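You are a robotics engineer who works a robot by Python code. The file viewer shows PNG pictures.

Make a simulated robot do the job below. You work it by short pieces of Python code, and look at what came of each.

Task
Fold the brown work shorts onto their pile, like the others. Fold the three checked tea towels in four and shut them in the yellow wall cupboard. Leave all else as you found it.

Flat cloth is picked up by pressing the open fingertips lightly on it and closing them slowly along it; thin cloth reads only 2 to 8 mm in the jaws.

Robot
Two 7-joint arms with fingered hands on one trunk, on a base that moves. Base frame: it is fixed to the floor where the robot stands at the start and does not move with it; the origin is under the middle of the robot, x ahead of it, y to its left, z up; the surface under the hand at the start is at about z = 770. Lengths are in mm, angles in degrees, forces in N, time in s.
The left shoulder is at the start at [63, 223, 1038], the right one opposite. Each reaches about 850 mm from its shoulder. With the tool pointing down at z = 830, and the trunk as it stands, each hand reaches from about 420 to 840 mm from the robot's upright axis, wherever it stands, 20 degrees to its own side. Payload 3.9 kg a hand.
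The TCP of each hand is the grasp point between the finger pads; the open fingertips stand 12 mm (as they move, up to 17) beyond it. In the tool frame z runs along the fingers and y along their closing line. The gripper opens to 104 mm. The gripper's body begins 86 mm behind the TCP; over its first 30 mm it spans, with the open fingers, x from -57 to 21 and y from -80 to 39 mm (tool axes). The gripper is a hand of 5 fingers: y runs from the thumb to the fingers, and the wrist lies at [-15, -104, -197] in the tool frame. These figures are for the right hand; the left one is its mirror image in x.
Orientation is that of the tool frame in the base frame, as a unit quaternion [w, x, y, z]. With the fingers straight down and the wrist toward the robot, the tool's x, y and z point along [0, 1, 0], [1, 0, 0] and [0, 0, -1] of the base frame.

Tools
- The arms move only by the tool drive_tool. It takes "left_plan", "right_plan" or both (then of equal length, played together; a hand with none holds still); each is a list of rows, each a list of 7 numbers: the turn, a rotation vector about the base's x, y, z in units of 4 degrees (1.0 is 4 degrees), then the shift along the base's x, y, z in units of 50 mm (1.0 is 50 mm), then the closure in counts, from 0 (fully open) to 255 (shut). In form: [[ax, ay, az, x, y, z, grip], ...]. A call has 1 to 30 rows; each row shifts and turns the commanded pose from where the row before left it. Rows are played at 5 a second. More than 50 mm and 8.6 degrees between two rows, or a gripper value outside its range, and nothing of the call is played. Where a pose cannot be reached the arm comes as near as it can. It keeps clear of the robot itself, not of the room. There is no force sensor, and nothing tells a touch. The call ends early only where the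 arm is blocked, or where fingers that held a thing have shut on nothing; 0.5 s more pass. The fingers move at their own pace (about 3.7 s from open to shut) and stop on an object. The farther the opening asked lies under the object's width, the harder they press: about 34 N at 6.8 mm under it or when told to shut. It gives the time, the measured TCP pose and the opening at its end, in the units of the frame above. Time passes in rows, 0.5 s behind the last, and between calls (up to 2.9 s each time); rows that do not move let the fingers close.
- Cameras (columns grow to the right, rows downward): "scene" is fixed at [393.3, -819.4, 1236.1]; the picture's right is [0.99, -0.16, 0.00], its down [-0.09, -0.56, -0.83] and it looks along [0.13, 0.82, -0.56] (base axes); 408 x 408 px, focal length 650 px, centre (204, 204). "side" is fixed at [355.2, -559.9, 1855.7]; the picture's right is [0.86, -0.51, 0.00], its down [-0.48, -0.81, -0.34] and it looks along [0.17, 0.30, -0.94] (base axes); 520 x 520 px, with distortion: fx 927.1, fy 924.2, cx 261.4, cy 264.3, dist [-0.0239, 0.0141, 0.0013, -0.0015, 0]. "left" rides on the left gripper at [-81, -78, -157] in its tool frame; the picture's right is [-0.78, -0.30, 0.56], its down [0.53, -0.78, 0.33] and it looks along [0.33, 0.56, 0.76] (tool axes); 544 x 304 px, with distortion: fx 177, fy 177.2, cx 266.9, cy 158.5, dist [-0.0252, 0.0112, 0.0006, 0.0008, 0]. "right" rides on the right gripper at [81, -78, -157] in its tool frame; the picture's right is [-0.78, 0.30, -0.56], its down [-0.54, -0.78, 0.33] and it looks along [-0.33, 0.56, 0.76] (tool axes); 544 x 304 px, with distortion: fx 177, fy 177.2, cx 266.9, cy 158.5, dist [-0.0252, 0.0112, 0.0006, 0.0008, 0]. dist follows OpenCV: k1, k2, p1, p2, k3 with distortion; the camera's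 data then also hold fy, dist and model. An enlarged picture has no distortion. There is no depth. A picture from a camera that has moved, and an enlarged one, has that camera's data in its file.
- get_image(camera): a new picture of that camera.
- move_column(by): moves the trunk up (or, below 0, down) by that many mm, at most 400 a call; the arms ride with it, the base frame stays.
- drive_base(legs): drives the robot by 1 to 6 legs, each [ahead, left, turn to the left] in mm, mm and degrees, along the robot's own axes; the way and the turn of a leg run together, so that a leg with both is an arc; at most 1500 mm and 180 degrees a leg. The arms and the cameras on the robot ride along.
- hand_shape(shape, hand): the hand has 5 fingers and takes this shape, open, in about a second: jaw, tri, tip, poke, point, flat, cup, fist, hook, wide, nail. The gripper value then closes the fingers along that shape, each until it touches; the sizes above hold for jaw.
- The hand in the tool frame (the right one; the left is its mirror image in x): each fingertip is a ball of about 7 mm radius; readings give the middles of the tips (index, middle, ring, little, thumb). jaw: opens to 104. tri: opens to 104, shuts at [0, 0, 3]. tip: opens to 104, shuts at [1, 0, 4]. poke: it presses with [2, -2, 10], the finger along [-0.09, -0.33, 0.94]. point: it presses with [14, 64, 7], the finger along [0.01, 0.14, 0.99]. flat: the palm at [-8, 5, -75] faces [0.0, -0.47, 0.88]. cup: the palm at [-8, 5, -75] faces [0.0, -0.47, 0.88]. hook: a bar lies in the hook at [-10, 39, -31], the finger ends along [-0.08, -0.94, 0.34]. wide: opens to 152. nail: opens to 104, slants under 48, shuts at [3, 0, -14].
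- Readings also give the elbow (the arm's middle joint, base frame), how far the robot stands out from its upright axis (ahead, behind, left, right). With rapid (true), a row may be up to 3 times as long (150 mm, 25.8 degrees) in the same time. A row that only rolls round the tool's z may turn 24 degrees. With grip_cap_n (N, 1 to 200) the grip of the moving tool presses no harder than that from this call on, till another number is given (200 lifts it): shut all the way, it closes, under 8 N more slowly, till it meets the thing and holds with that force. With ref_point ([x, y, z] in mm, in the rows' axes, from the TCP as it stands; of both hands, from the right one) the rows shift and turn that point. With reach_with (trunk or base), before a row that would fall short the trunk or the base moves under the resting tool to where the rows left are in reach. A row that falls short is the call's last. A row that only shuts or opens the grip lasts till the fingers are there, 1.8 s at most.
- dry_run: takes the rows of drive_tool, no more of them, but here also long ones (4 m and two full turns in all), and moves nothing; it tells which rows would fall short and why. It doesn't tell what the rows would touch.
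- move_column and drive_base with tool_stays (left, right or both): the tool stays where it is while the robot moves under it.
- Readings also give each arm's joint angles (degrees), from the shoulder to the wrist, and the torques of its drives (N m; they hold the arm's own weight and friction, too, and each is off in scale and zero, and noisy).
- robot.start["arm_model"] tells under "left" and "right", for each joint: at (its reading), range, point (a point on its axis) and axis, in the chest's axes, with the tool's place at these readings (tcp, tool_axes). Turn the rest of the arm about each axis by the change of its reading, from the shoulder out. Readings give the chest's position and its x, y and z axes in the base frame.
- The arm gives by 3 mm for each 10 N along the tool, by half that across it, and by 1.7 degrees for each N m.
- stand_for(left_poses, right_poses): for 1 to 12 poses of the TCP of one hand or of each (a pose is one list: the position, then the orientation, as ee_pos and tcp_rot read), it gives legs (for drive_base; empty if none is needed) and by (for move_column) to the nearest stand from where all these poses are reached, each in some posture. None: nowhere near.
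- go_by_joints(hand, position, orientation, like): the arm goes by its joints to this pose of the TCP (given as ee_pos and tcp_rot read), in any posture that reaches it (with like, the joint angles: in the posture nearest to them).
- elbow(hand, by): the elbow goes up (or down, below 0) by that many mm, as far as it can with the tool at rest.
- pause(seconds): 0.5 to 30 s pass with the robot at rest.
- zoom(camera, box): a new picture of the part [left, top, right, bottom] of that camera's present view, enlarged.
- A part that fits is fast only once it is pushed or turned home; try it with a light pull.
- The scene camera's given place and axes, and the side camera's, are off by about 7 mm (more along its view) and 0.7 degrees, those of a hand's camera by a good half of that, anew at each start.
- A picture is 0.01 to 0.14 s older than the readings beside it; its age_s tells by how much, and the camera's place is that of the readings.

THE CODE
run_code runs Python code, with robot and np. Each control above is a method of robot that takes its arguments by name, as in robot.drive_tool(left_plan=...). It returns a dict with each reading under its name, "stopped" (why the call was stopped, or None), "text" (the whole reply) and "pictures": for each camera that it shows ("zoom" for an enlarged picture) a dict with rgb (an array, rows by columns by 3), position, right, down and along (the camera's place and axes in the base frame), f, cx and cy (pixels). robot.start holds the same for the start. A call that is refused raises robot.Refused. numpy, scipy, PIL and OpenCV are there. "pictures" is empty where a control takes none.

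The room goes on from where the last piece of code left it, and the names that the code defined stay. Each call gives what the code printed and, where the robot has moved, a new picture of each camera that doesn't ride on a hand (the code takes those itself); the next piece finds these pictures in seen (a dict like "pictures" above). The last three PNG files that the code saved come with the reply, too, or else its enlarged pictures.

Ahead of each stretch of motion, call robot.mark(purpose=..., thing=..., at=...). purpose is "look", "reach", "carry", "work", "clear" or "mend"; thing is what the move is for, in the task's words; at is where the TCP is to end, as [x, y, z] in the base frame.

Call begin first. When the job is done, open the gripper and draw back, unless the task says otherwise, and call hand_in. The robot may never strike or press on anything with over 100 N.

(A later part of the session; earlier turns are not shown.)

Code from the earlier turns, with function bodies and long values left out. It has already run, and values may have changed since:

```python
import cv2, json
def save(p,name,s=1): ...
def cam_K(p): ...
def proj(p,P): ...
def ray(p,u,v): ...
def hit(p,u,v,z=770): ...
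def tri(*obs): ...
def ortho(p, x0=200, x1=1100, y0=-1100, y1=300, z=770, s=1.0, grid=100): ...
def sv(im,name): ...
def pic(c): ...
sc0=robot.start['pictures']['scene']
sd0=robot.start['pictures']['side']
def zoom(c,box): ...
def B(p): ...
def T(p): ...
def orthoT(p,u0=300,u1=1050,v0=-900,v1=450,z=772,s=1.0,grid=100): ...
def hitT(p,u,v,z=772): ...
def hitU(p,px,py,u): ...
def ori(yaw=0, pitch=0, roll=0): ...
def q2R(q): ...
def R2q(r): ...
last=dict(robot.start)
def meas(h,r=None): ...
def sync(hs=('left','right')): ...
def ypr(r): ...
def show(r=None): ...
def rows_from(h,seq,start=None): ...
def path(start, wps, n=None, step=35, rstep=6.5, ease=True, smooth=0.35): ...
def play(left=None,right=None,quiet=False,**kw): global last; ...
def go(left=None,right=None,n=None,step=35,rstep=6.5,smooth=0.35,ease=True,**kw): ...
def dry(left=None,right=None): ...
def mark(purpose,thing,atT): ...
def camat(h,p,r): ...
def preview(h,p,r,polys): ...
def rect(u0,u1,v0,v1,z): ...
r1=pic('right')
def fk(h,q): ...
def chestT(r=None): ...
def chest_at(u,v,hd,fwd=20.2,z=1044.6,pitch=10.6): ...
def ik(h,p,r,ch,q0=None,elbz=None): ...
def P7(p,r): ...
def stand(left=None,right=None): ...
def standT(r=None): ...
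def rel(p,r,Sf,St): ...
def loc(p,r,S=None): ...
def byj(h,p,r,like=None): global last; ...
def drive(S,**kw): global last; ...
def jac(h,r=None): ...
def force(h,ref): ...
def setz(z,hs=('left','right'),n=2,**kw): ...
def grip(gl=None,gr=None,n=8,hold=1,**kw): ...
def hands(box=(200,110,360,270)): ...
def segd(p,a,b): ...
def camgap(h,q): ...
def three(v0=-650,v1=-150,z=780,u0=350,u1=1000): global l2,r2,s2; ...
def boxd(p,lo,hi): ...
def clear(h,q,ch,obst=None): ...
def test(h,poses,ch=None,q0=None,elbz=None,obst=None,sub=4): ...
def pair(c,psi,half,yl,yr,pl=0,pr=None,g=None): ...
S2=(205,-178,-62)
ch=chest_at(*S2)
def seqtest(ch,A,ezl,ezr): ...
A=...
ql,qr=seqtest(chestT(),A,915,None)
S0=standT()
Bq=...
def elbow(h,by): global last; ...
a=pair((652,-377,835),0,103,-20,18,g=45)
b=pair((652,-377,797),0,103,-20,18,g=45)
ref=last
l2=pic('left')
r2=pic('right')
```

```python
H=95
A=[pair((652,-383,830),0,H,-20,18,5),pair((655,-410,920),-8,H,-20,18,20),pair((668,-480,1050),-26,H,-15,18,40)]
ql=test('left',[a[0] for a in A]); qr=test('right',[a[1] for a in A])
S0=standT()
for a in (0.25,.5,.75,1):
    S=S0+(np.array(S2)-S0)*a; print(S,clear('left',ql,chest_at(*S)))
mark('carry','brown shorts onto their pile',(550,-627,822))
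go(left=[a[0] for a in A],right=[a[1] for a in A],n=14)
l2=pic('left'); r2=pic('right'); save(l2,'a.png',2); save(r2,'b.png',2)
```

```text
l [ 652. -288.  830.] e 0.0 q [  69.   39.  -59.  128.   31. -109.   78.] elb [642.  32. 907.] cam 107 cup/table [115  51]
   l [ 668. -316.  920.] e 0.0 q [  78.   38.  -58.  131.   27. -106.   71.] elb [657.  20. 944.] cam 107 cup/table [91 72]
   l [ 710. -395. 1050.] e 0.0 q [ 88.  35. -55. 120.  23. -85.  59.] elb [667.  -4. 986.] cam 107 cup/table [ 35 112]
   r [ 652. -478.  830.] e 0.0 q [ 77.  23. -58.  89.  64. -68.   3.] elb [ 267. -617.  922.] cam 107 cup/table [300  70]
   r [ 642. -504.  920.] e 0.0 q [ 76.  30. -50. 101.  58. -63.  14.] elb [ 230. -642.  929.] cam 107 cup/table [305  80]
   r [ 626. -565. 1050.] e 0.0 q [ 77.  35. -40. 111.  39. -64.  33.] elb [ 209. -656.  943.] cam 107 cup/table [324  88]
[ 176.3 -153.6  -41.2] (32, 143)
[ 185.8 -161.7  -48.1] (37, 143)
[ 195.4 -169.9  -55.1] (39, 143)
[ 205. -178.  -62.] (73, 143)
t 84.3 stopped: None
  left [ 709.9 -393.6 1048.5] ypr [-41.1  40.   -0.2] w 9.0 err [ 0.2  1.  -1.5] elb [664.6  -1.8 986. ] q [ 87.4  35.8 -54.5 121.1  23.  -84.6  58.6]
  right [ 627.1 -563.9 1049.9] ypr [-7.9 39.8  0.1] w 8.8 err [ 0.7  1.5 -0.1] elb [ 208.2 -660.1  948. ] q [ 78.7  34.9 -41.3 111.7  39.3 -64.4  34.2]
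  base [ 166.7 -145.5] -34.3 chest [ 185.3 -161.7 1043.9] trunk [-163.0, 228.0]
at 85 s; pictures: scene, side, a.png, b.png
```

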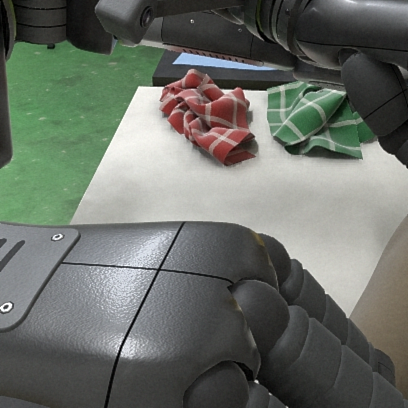

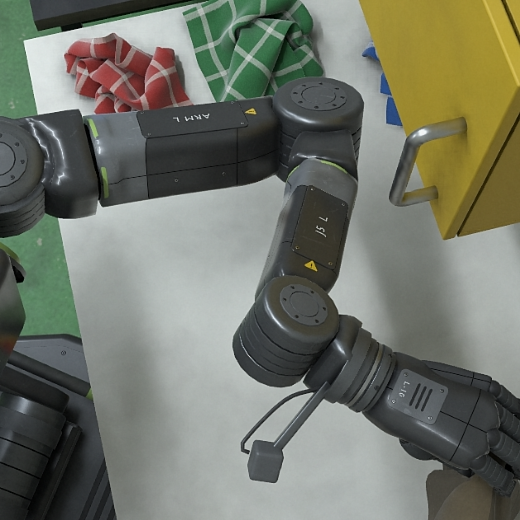

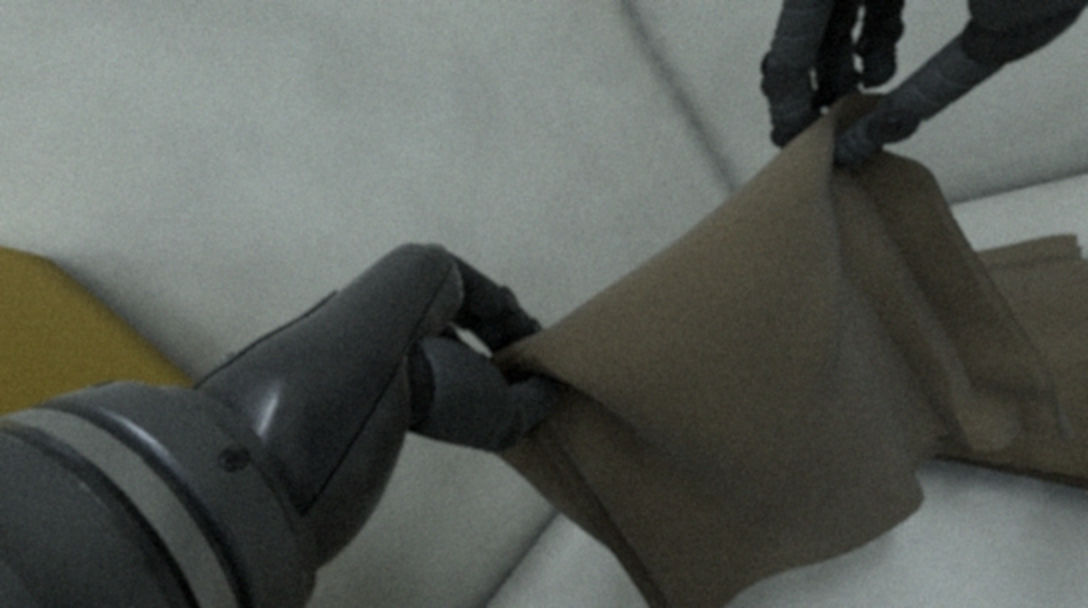

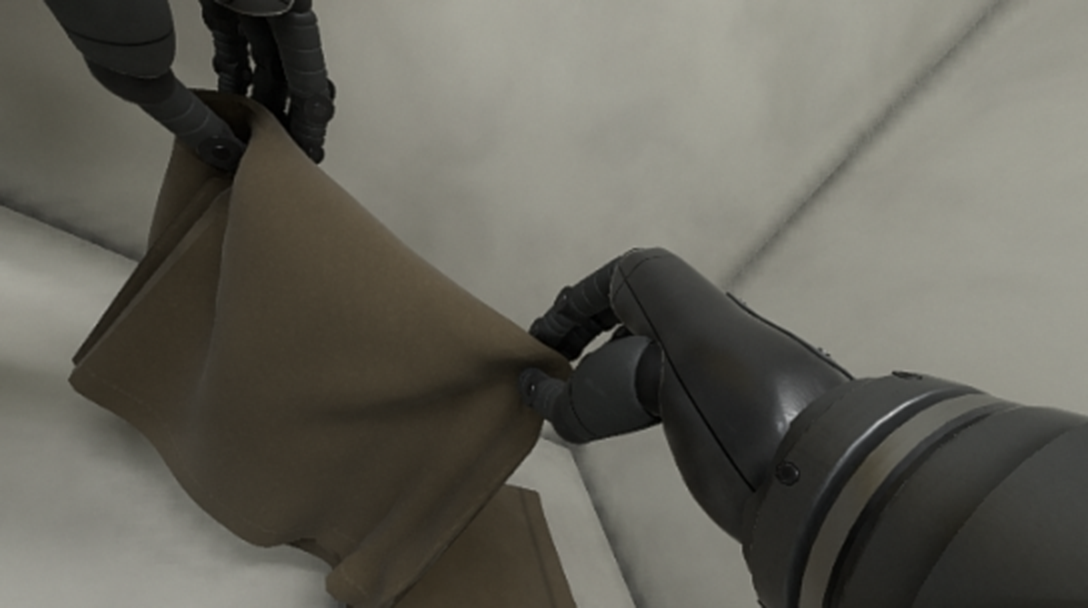

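```python
drive(S2)
H=99
Bq=[pair((640,-790,1058),-72,H,-8,18,42),pair((662,-850,1045),-86,H,0,18,45)]
ql=test('left',[a[0] for a in Bq]); qr=test('right',[a[1] for a in Bq])
print(dry(left=[a[0] for a in Bq],right=[a[1] for a in Bq]))
```

```text
t 89.0 stopped: None
  left [ 573.5 -650.1 1048.3] ypr [-68.5  39.9  -0.1] w 8.8 err [0. 0. 0.] elb [ 713.9 -281.   986. ] q [ 87.4  35.8 -54.5 121.   23.  -84.6  58.6]
  right [ 420.7 -763.4 1049.8] ypr [-35.4  39.8   0.1] w 6.0 err [0. 0. 0.] elb [   4.9 -655.3  948. ] q [ 78.6  35.  -41.3 111.7  39.4 -64.4  34.1]
  base [ 201.4 -175.1] -61.5 chest [ 214.4 -202.6 1043.9] trunk [-163.0, 228.0]
   l [ 734. -759. 1058.] e 0.0 q [ 91.  37. -53.  78.  50. -41.  21.] elb [ 720. -279. 1000.] cam 107 cup/table [ 58 138]
   l [ 761. -843. 1045.] e 0.0 q [ 95.  20. -48.  41.  79. -31. -23.] elb [ 666. -357. 1017.] cam 107 cup/table [ 70 159]
   r [ 546. -821. 1058.] e 0.0 q [ 87.  10. -51.  83.  10. -68.  47.] elb [ 154. -643.  975.] cam 107 cup/table [475 106]
   r [ 563. -857. 1045.] e 0.0 q [ 89.   2. -55.  69.  -6. -70.  58.] elb [ 198. -624.  983.] cam 107 cup/table [475 132]
every row is in reach
left fingertips at the last pose, as now bent (base frame): [[489.0, -1030.0, 1051.0], [505.0, -1034.0, 1052.0], [524.0, -1032.0, 1050.0], [539.0, -1026.0, 1060.0], [496.0, -1017.0, 1040.0]]
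right fingertips at the last pose, as now bent (base frame): [[312.0, -989.0, 1050.0], [294.0, -992.0, 1051.0], [276.0, -987.0, 1048.0], [261.0, -980.0, 1059.0], [305.0, -977.0, 1042.0]]
None
at 90 s; pictures: scene, side
```

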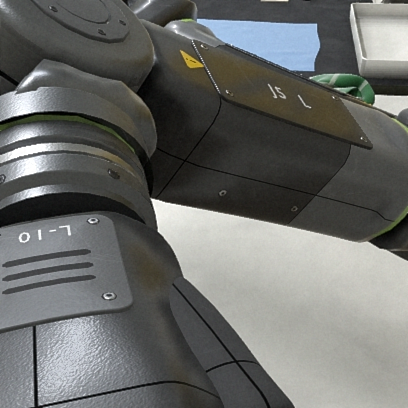

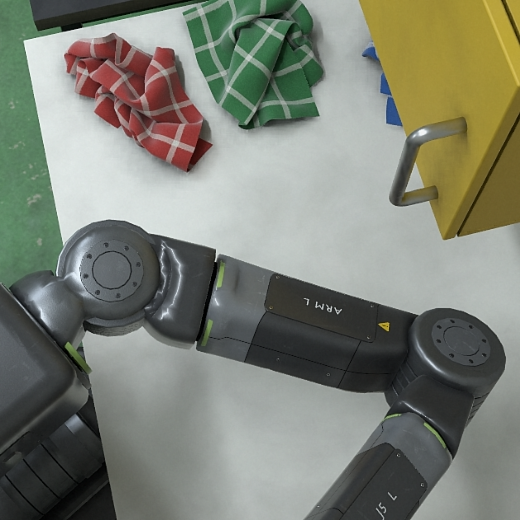

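```python
go(left=[a[0] for a in Bq],right=[a[1] for a in Bq],n=12)
l2=pic('left'); r2=pic('right'); save(l2,'a.png',2); save(r2,'b.png',2)
```

```text
t 93.2 stopped: None
  left [ 761.6 -843.4 1044.7] ypr [-86.1  45.2  -0.3] w 8.8 err [ 0.8 -0.3 -0.3] elb [ 666.7 -351.9 1022. ] q [ 95.4  21.  -51.1  41.7  81.1 -29.5 -22.1]
  right [ 567.1 -854.4 1045.8] ypr [-67.7  45.1  -0.1] w 6.0 err [3.8 2.6 0.8] elb [ 199.5 -619.   980. ] q [ 88.5   0.9 -53.   68.7  -7.1 -70.4  56.6]
  base [ 201.4 -175.2] -61.5 chest [ 216.  -202.8 1044.1] trunk [-163.0, 228.0]
at 93 s; pictures: scene, side, a.png, b.png
```

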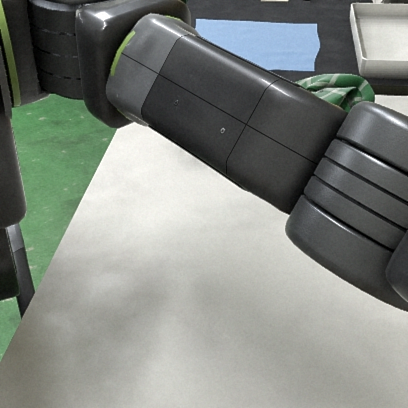

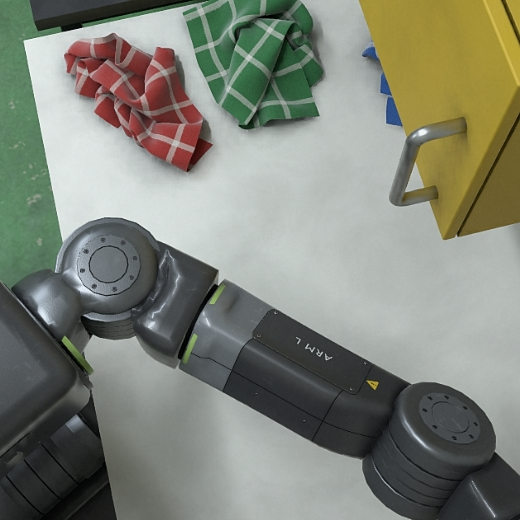

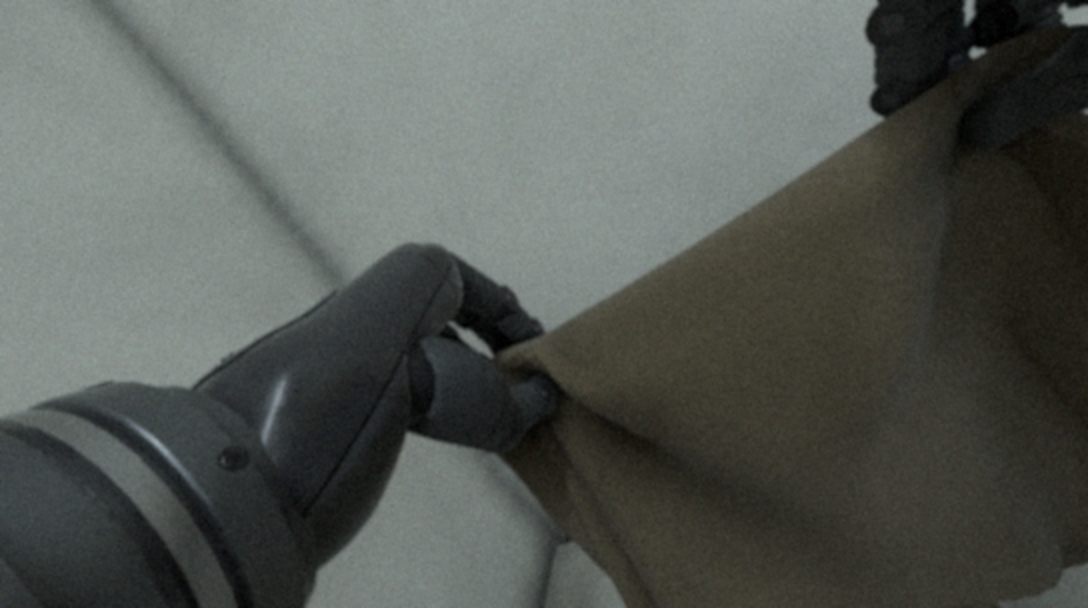

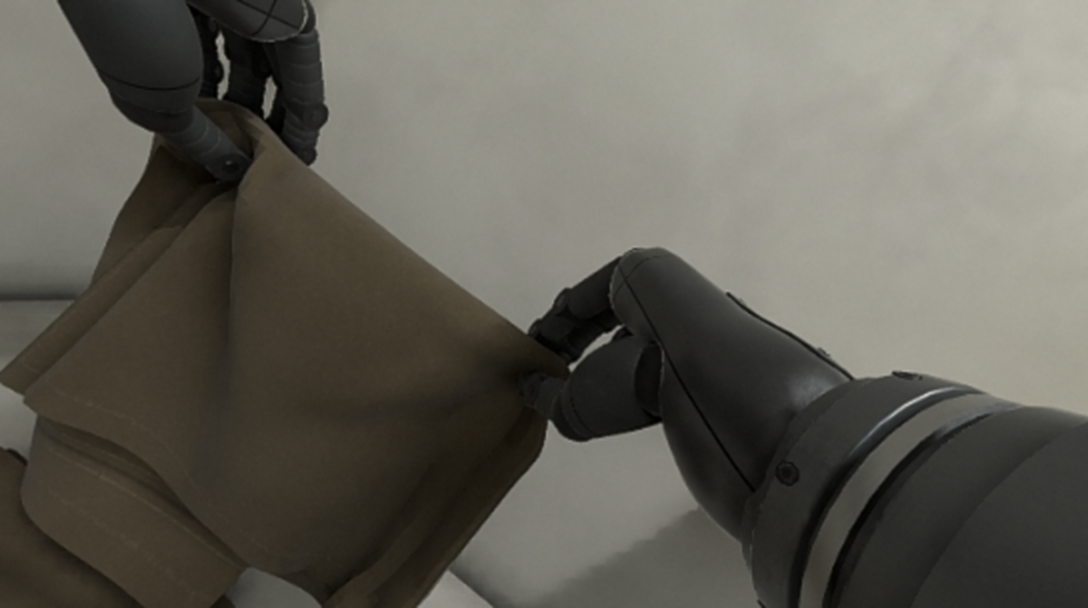

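```python
H=96
Bq=[pair((663,-832,1018),-86,H,0,18,45),pair((657,-725,925),-86,H,-3,20,42,32),pair((651,-640,850),-86,H,-6,24,38,20)]
ql=test('left',[a[0] for a in Bq]); qr=test('right',[a[1] for a in Bq])
go(left=[a[0] for a in Bq],right=[a[1] for a in Bq],n=14)
three(-950,-450,805,400,950)
```

```text
l [ 759. -825. 1018.] e 0.0 q [ 91.  26. -53.  52.  76. -28. -14.] elb [ 688. -330.  995.] cam 107 cup/table [107 151]
   l [ 753. -718.  925.] e 0.0 q [ 74.  46. -52.  81.  71. -25.  -3.] elb [ 734. -214.  938.] cam 107 cup/table [84 94]
   l [ 747. -633.  850.] e 0.0 q [ 62.  60. -53.  93.  81. -18. -10.] elb [ 743. -128.  932.] cam 107 cup/table [87 87]
   r [ 567. -839. 1018.] e 0.0 q [ 85.   1. -55.  73. -10. -72.  59.] elb [ 199. -618.  959.] cam 107 cup/table [464 115]
   r [ 561. -732.  925.] e 0.0 q [ 75.  -0. -57.  88.  -6. -89.  59.] elb [ 199. -596.  904.] cam 107 cup/table [386  60]
   r [ 555. -647.  850.] e 0.0 q [ 67.  -3. -60.  95.  -2. -97.  60.] elb [ 200. -570.  864.] cam 107 cup/table [343  20]
t 99.0 stopped: None
  left [ 748.4 -632.7  851.2] ypr [-91.9  38.4  -0.2] w 8.8 err [1.6 0.6 1.2] elb [ 739.9 -125.7  936. ] q [ 62.5  59.9 -54.2  93.1  83.5 -17.4 -11.8]
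  right [ 556.1 -645.6  850.5] ypr [-61.9  20.4  -0.3] w 6.0 err [0.9 1.1 0.5] elb [ 195.  -581.7  880. ] q [ 70.5  -1.2 -63.7  94.3   1.3 -96.9  64. ]
  base [ 201.4 -175.2] -61.5 chest [ 216.3 -200.9 1043.9] trunk [-163.0, 228.0]
at 99 s; pictures: scene, side, a.png, b.png, c.png
```

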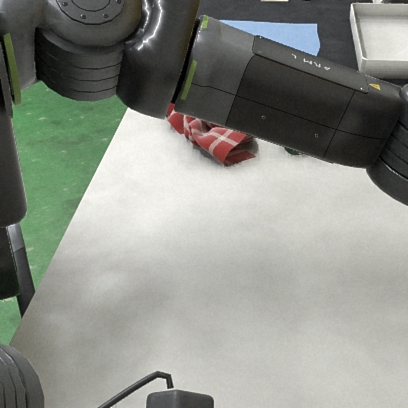

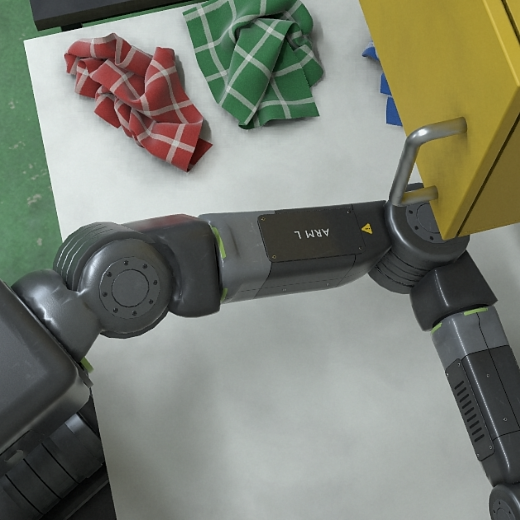

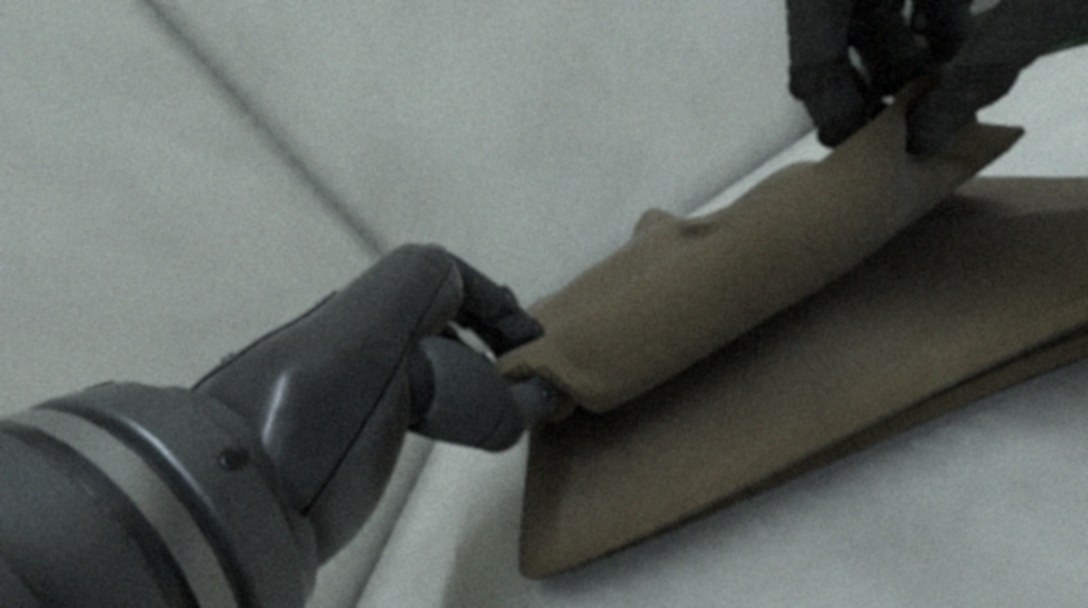

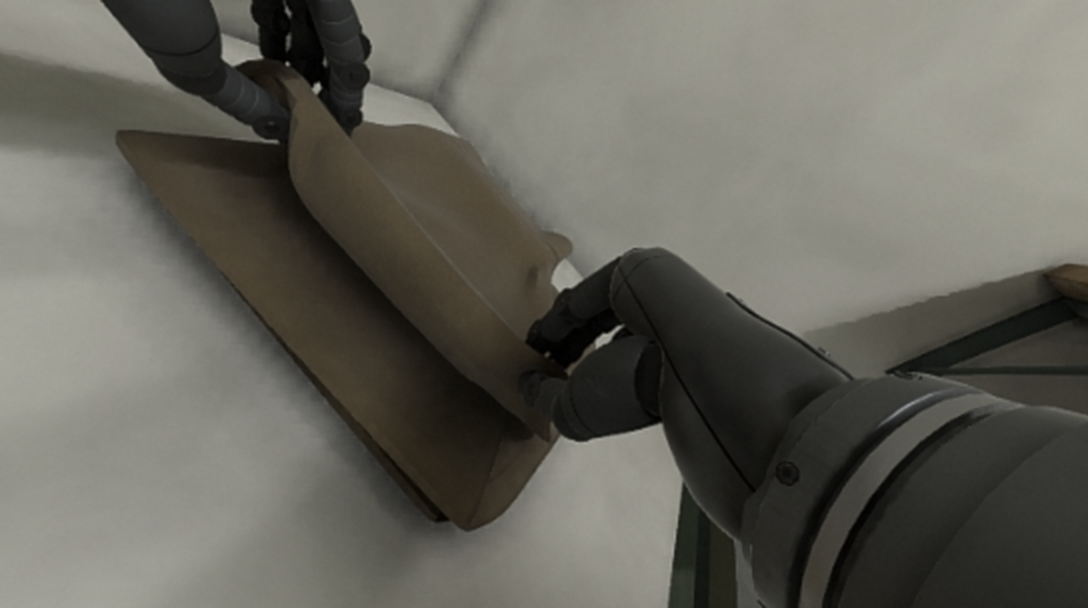

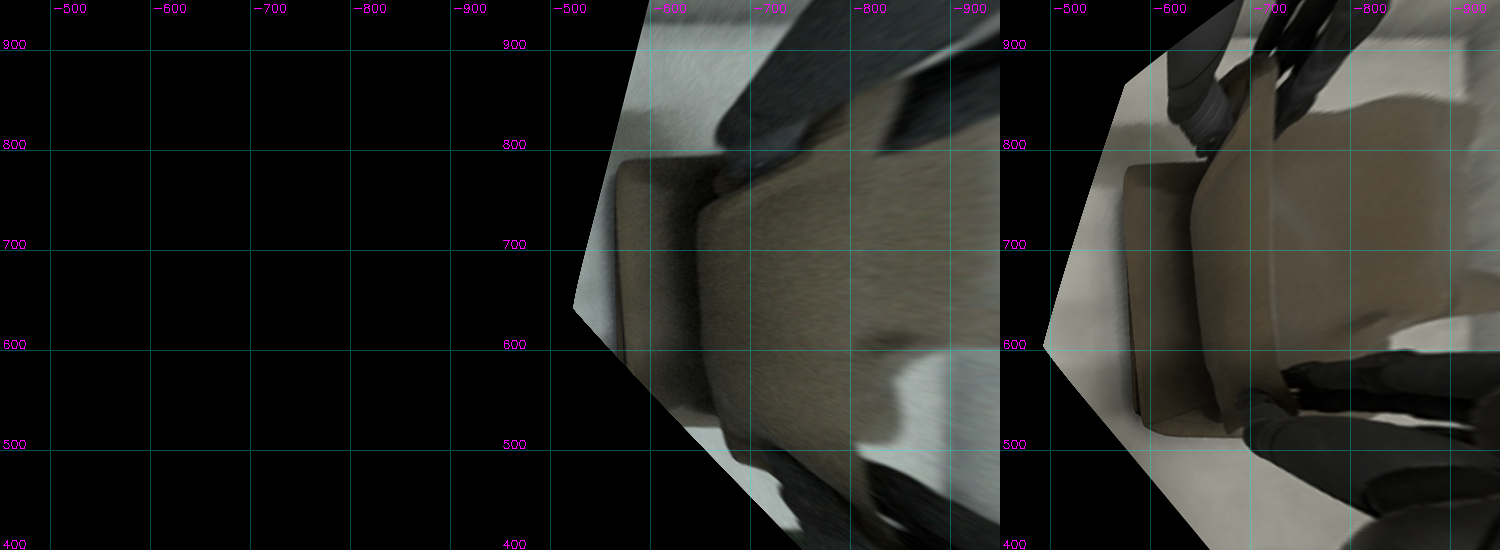

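```python
Bq=[pair((650,-614,829),-86,95,-6,24,38,22)]
test('left',[a[0] for a in Bq]); test('right',[a[1] for a in Bq])
go(left=[a[0] for a in Bq],right=[a[1] for a in Bq],n=3)
mark('clear','brown shorts',(540,-540,900))
grip(165,165,n=3,hold=2,quiet=True)
Bq=[pair((647,-570,842),-86,97,-6,24,38,22,g=150),pair((640,-520,900),-86,105,0,24,20,10,g=150)]
test('left',[a[0] for a in Bq]); test('right',[a[1] for a in Bq])
go(left=[a[0] for a in Bq],right=[a[1] for a in Bq],n=8)
three(-950,-450,815,400,950)
```

```text
l [ 745. -607.  829.] e 0.0 q [ 58.  63. -55.  97.  83. -14. -12.] elb [ 744. -103.  935.] cam 107 cup/table [86 72]
   r [ 555. -621.  829.] e 0.0 q [ 67.  -1. -67.  97.  -3. -98.  68.] elb [ 195. -571.  864.] cam 107 cup/table [329  20]
STOPPED time: 101.1
left_ee_pos: [545.6, -800.9, 840.8]
left_tcp_rot: [0.325, 0.933, -0.148, -0.053]
left_grip_width: 7.0
left_shape: jaw
left_fingertips: [[-7.3, 12.0, 4.8], [11.4, 11.6, 3.6], [27.5, 6.2, 0.7], [41.7, 7.8, -11.6], [-2.0, -6.0, 1.4]]
left_joint angles: [59.9, 62.0, -53.9, 95.1, 84.5, -15.4, -12.7]
left_joint torques: [12.47, 7.07, 7.89, 1.57, 0.23, 1.15, -0.1]
left_elbow: [680.0, -312.0, 937.0]
right_ee_pos: [357.4, -766.3, 846.9]
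right_tcp_rot: [0.191, 0.976, 0.1, 0.016]
right_grip_width: 6.0
right_shape: jaw
right_fingertips: [[7.6, 10.4, 4.6], [-11.1, 12.0, 3.8], [-28.3, 4.8, 1.1], [-43.1, 6.9, -12.7], [0.2, -3.7, 1.1]]
right_joint angles: [72.1, -0.4, -68.0, 95.6, 1.6, -97.5, 68.4]
right_joint torques: [13.98, -2.23, 7.09, 3.25, -1.3, 0.49, -0.02]
right_elbow: [23.0, -617.0, 887.0]
left joints allow a turn about the tool's z of: [0.0, 0.0]
right joints allow a turn about the tool's z of: [40.0, -180.0]
trunk travel left (down, up): [-163.0, 228.0]
robot x, y, heading: [145.0, -223.9, -77.6]
stands out: [680.0, 430.0, 580.0, 280.0]
chest position: [152.0, -252.7, 1043.9]
chest axes: [[0.2107, -0.9595, -0.1869], [0.9766, 0.2148, -0.002], [0.0421, -0.1821, 0.9824]]
stopped in row 3 (right hand): the arm was blocked; the commanded pose is now the measured one
t 101.1 stopped: stopped in row 3 (right hand): the arm was blocked; the commanded pose is now the measured one
  left [ 746.3 -618.2  840.8] ypr [-92.   38.4  -0.2] w 7.0 err [  1.5 -10.8  11.8] elb [ 739.9 -111.2  937. ] q [ 59.9  62.  -53.9  95.1  84.5 -15.4 -12.7]
  right [ 555.9 -637.1  846.9] ypr [-62.3  22.1  -0.4] w 6.0 err [  0.7 -16.5  17.9] elb [ 193.2 -586.4  887. ] q [ 72.1  -0.4 -68.   95.6   1.6 -97.5  68.4]
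  base [ 201.4 -174.9] -61.5 chest [ 216.1 -200.6 1043.9] trunk [-163.0, 228.0]
   l [ 744. -563.  842.] e 0.0 q [ 55.  72. -53. 104.  88. -11. -13.] elb [744. -59. 960.] cam 107 cup/table [61 84]
   l [ 745. -513.  900.] e 0.0 q [ 66.  77. -48. 112.  77. -44.  11.] elb [748. -48. 996.] cam 107 cup/table [ 23 105]
   r [ 550. -577.  842.] e 0.0 q [  70.   -4.  -72.  101.   -1. -105.   72.] elb [ 210. -569.  875.] cam 107 cup/table [293  31]
   r [ 535. -527.  900.] e 0.0 q [  91.   -5.  -75.  103.   34. -113.   88.] elb [ 235. -600.  990.] cam 107 cup/table [249  37]
t 111.9 stopped: None
  left [ 743.4 -512.6  900. ] ypr [-86.1  20.    0.1] w 38.5 err [-1.3  0.   0. ] elb [ 744.4  -47.4 1000. ] q [ 67.2  77.2 -49.  112.4  77.1 -43.9  11. ]
  right [ 534.9 -528.2  900.4] ypr [-62.   10.1  -0.1] w 41.2 err [-0.4 -0.9  0.4] elb [ 233.6 -596.6  980. ] q [  89.6   -5.7  -73.5  102.4   31.7 -114.3   85.7]
  base [ 201.4 -175.2] -61.5 chest [ 216.3 -200.4 1043.6] trunk [-163.0, 228.0]
at 112 s; pictures: scene, side, a.png, b.png, c.png
```

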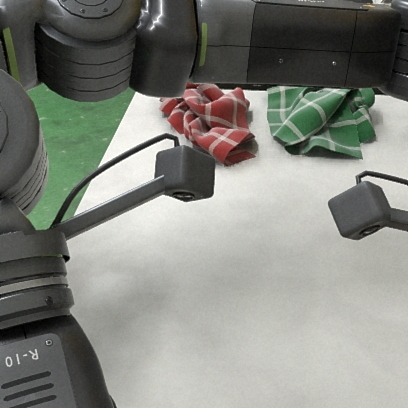

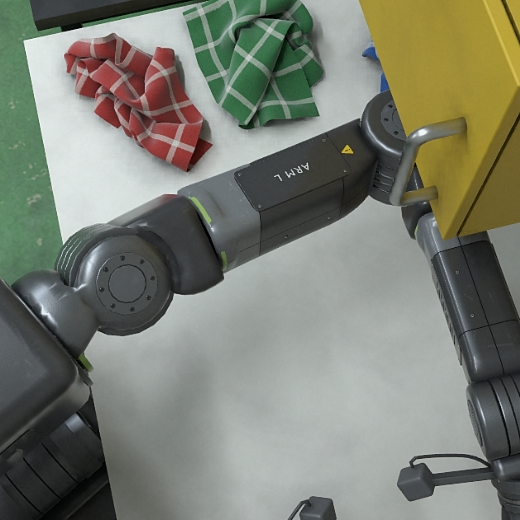

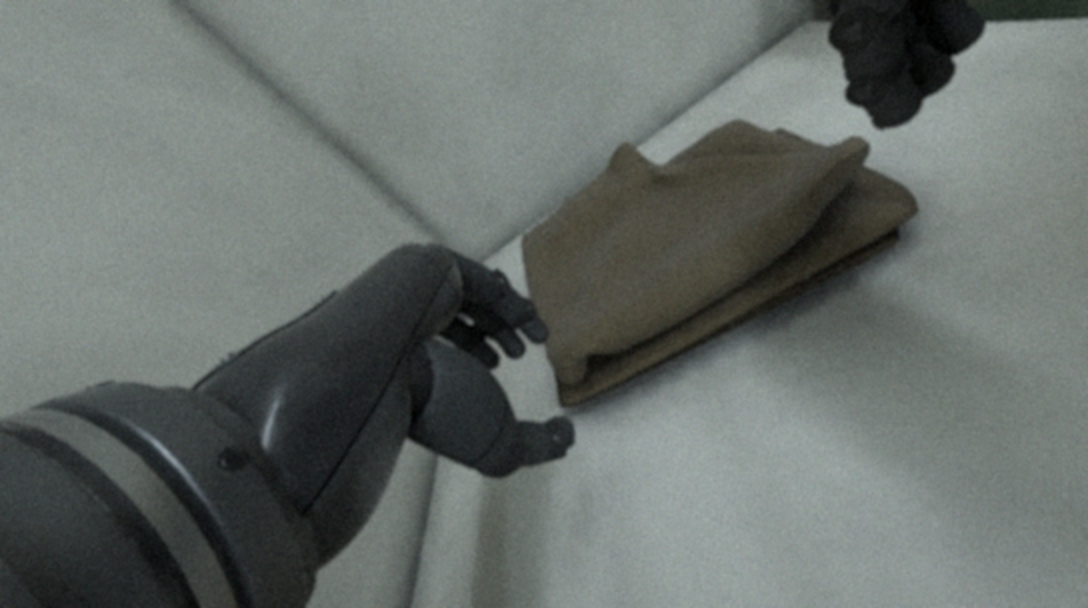

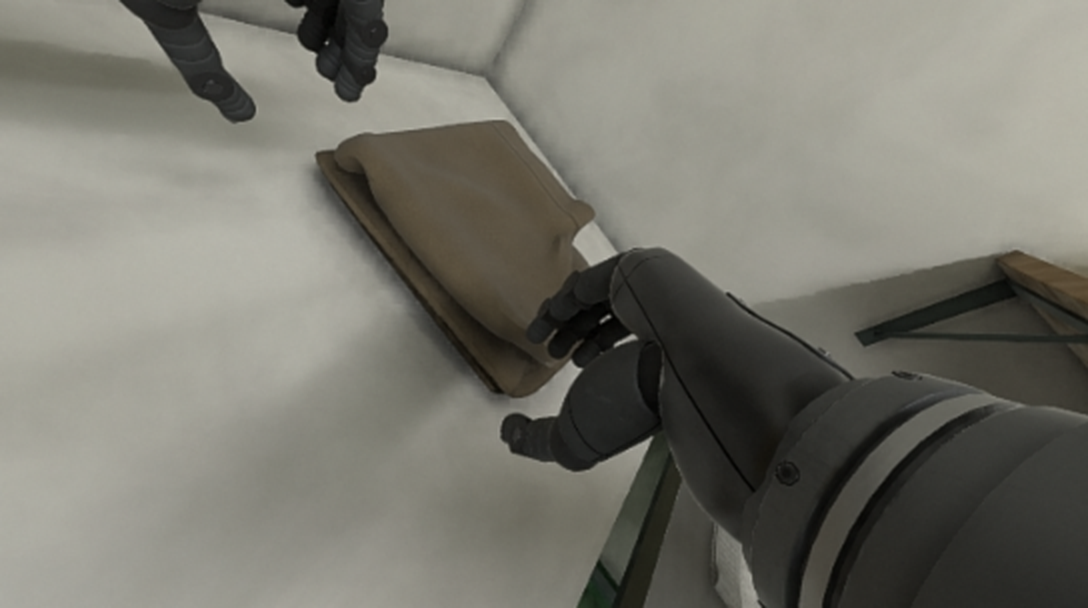

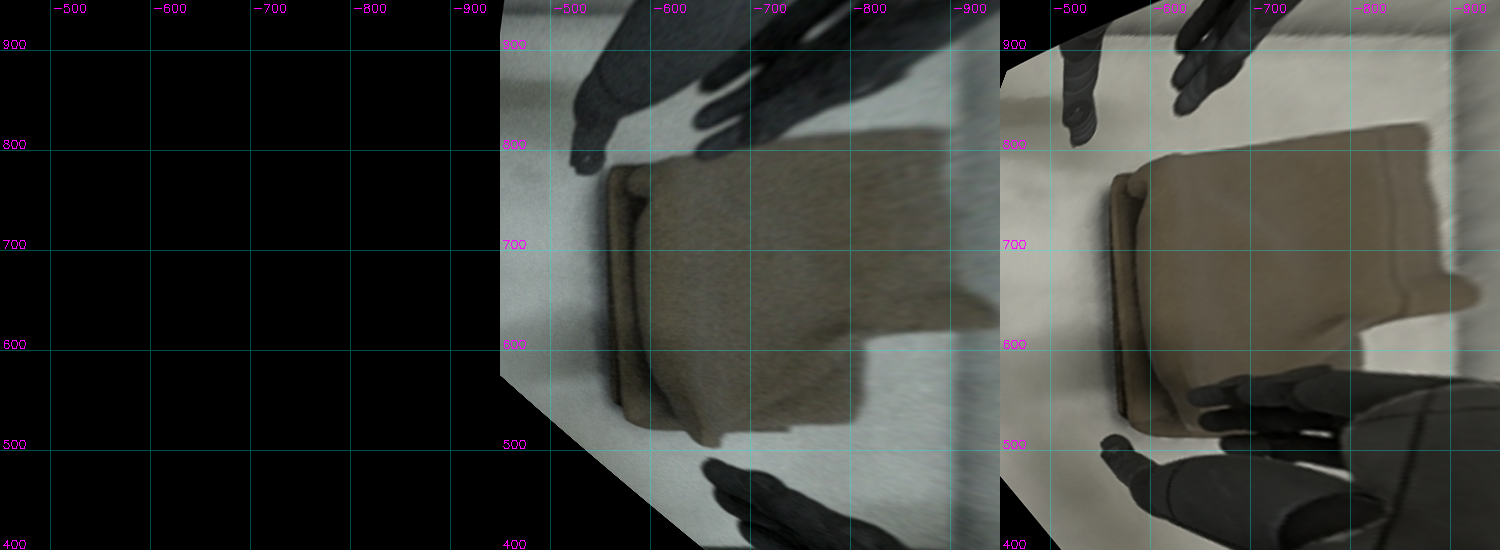

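```python
class Stop(Exception): pass
_play=play
def play(*a,**k):
    ok=_play(*a,**k)
    if not ok: raise Stop()
    return ok
zl=zoom('left',[250,45,470,215]); zr=zoom('right',[140,45,320,205]); save(zl,'a.png',2); save(zr,'b.png',2)
# elbow size from the picture at t=11
E=B([431.3,-134.7,948])
for px in [(100,185),(155,105),(100,57),(52,100)]:
    o,r=ray(sc0,*px); print(px,np.linalg.norm(np.cross(E-o,r)))
print(proj(sc0,E),proj(sd0,E))
for px in [(184,310),(75,310),(130,262),(135,357)]:
    o,r=ray(sd0,*px); print(px,np.linalg.norm(np.cross(E-o,r)))
```

```text
(100, 185) 59.3066185478643
(155, 105) 63.45953486581805
(100, 57) 63.42552228786905
(52, 100) 42.7928716135643
[[ 91.6 123.8]] [[125.2 313.6]]
(184, 310) 60.05569438239357
(75, 310) 50.51143377540928
(130, 262) 53.215388344200086
(135, 357) 45.490941157869855
at 112 s; pictures: a.png, b.png
```

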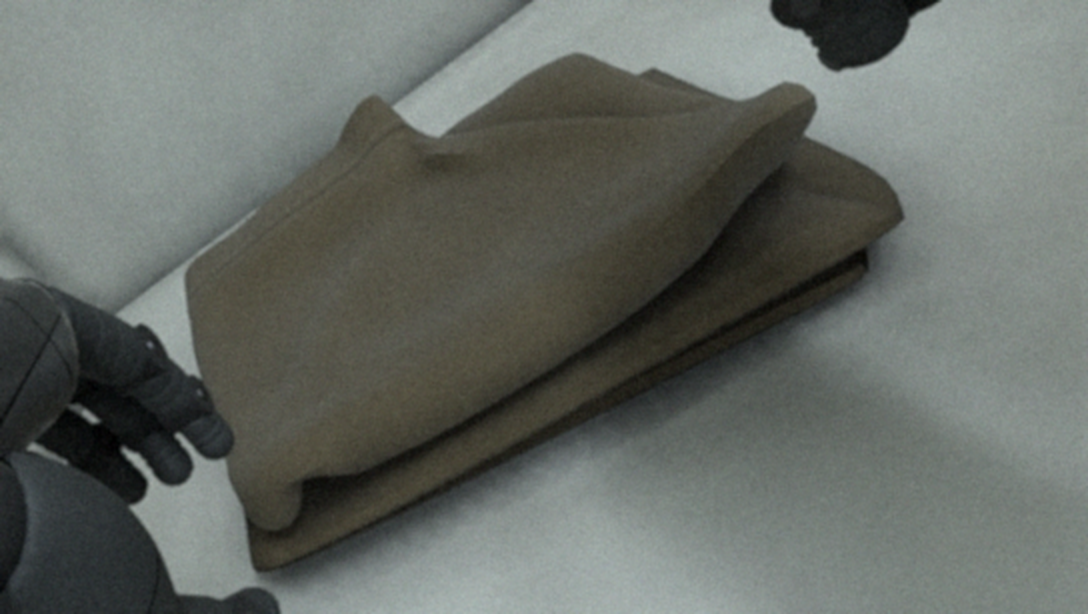

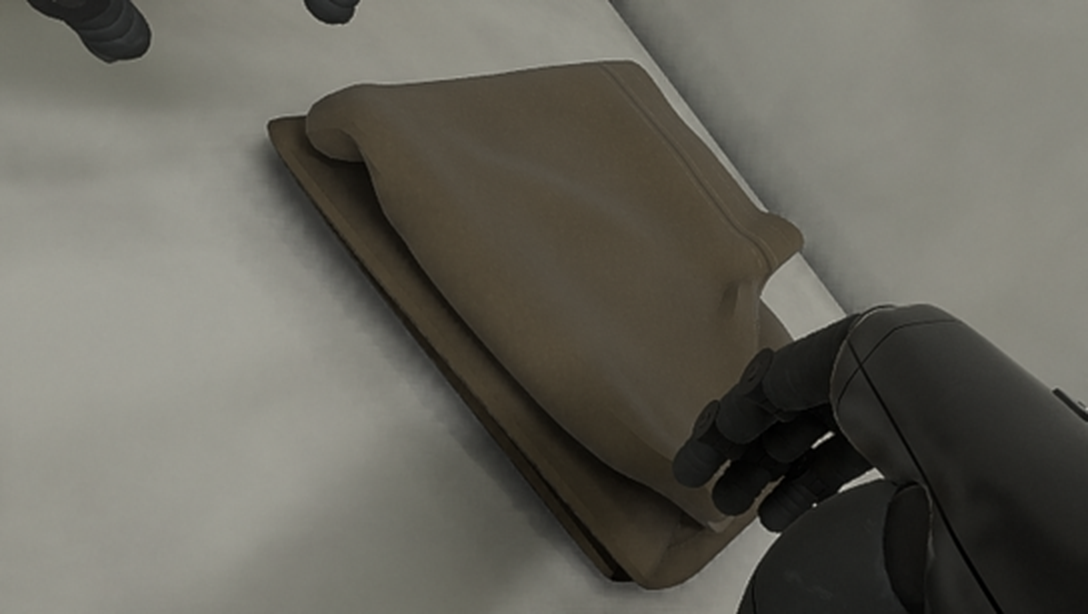

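```python
def triT(*o):
    X,e=tri(*o); return T(X),e
for nm,a,b in [('pile far-left',(255,566),(268,122)),('pile near-left low',(866,268),(612,580)),('pile near-left top',(903,215),(645,587)),('our waist seam corner',(186,272),(637,63)),('our waist outer corner',(374,97),(803,238)),('our fold far',(272,528),(307,120)),('our fold near',(812,95),(716,530))]:
    print(nm,triT((zl,a[0]/2,a[1]/2),(zr,b[0]/2,b[1]/2)))
print('pile old view', [hitT(r1,x/2,y/2,z) for x,y,z in [(258,99,805),(443,98,812),(501,198,812),(501,263,800),(378,303,812)]])
print(tri((r1,258/2,99/2),(zr,268/2,122/2)))
```

```text
pile far-left (array([ 801.6, -587.1,  786. ]), [0.3, 0.3])
pile near-left low (array([ 532. , -591.3,  783.9]), [1.6, 1.6])
pile near-left top (array([ 521.9, -589.1,  802.8]), [1.8, 1.8])
our waist seam corner (array([ 809. , -847.9,  829. ]), [0.7, 0.7])
our waist outer corner (array([ 629.3, -827.6,  857.6]), [0.5, 0.5])
our fold far (array([ 772.1, -579.8,  816.2]), [1.5, 1.5])
our fold near (array([ 525.6, -612.3,  842.9]), [2.8, 2.8])
pile old view [array([ 778.4, -576.3,  805. ]), array([ 793.4, -820.2,  812. ]), array([ 614.2, -829.8,  812. ]), array([ 520.7, -780.5,  800. ]), array([ 514.8, -593.1,  812. ])]
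(array([ 599.8, -777. ,  793.7]), [1.7, 1.7])
at 112 s; pictures: none, as the robot has not moved
```

```python
a=loc((450,215,930),ori(-15,10)); b=loc((430,-230,930),ori(15,10))
ql=test('left',[a]); qr=test('right',[b])
S3=(90,-50,0); S0=standT()
for t in (0.2,.4,.6,.8,1):
    S=S0+(np.array(S3)-S0)*t; print(S,clear('left',ql,chest_at(*S)),clear('right',qr,chest_at(*S)))
mark('reach','checked tea towels',(540,165,930))
go(left=[(*a,100)],right=[(*b,100)])
```

```text
l [ 605. -468.  930.] e 0.0 q [ 79.  67. -48. 138.  64. -81.  50.] elb [ 758. -106.  995.] cam 107 cup/table [ 11 151]
   r [ 204. -663.  930.] e 0.0 q [ 81.  76. -50. 141.  67. -75.  50.] elb [-191. -572. 1018.] cam 107 cup/table [324 139]
[ 179.1 -150.2  -49.2] (27, 154) (531, 174)
[ 156.8 -125.1  -36.9] (42, 154) (464, 174)
[ 134.6 -100.1  -24.6] (81, 154) (394, 174)
[112.3 -75.  -12.3] (119, 154) (300, 174)
[ 90. -50.   0.] (179, 202) (204, 174)
t 115.6 stopped: None
  left [ 603.8 -468.5  929.9] ypr [-76.8  10.2   0.3] w 62.0 err [-1.2 -0.4 -0.1] elb [ 752.9 -102.2  997. ] q [ 78.1  67.6 -47.6 137.7  63.5 -80.4  49.6]
  right [ 202.9 -664.5  930.5] ypr [-46.6  10.    0.2] w 63.5 err [-1.5 -1.6  0.5] elb [-198.6 -570.4 1041. ] q [ 98.2  77.4 -69.5 140.5  67.9 -71.   52.1]
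  base [ 201.4 -175.2] -61.5 chest [ 213.4 -200.6 1044.1] trunk [-163.0, 228.0]
at 116 s; pictures: scene, side
```

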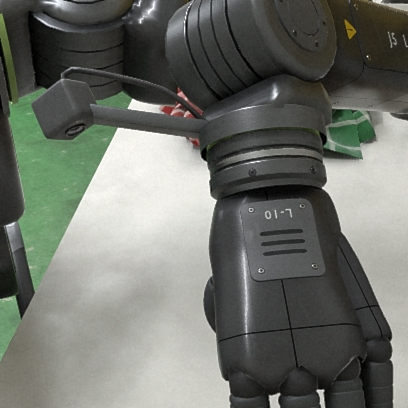

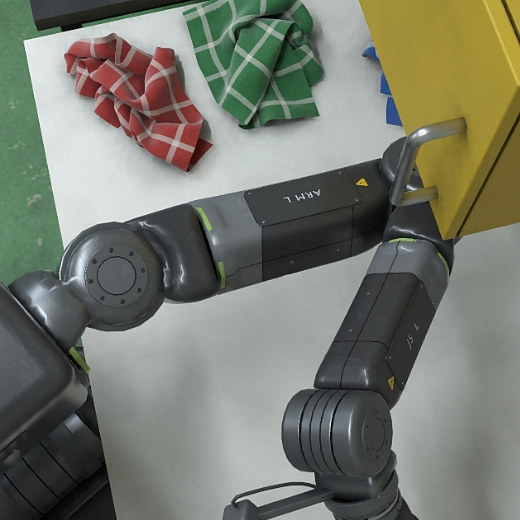

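```python
zs1=zoom('side',[50,15,230,185]); zs2=zoom('side',[170,0,340,150])
sv(np.hstack([cv2.resize(z['rgb'],None,fx=1.4,fy=1.4,interpolation=cv2.INTER_CUBIC) for z in (zs1,zs2)]),'a.png')
drive(S3)
zc1=zoom('scene',[150,60,265,175]); zc2=zoom('scene',[260,55,385,180])
sv(np.hstack([cv2.resize(z['rgb'],None,fx=1.8,fy=1.8,interpolation=cv2.INTER_CUBIC) for z in (zc1,zc2)]),'b.png')
l2=pic('left'); r2=pic('right'); sv(np.vstack([l2['rgb'],r2['rgb']]),'c.png')
```

```text
t 118.8 stopped: None
  left [530.5 166.4 930. ] ypr [-14.5   9.9  -0.1] w 62.0 err [0. 0. 0.] elb [275.8 468.9 997. ] q [ 78.1  67.7 -47.4 137.4  64.  -80.2  49.6]
  right [ 516.5 -279.3  930.4] ypr [15.5 10.1  0.2] w 63.5 err [0. 0. 0.] elb [ 246.3 -589.9 1041. ] q [ 98.2  77.3 -69.5 140.5  67.9 -71.   52.1]
  base [ 86.6 -52.9] 0.8 chest [ 111.3  -53.4 1044.1] trunk [-163.0, 228.0]
at 119 s; pictures: scene, side, a.png, b.png, c.png
```

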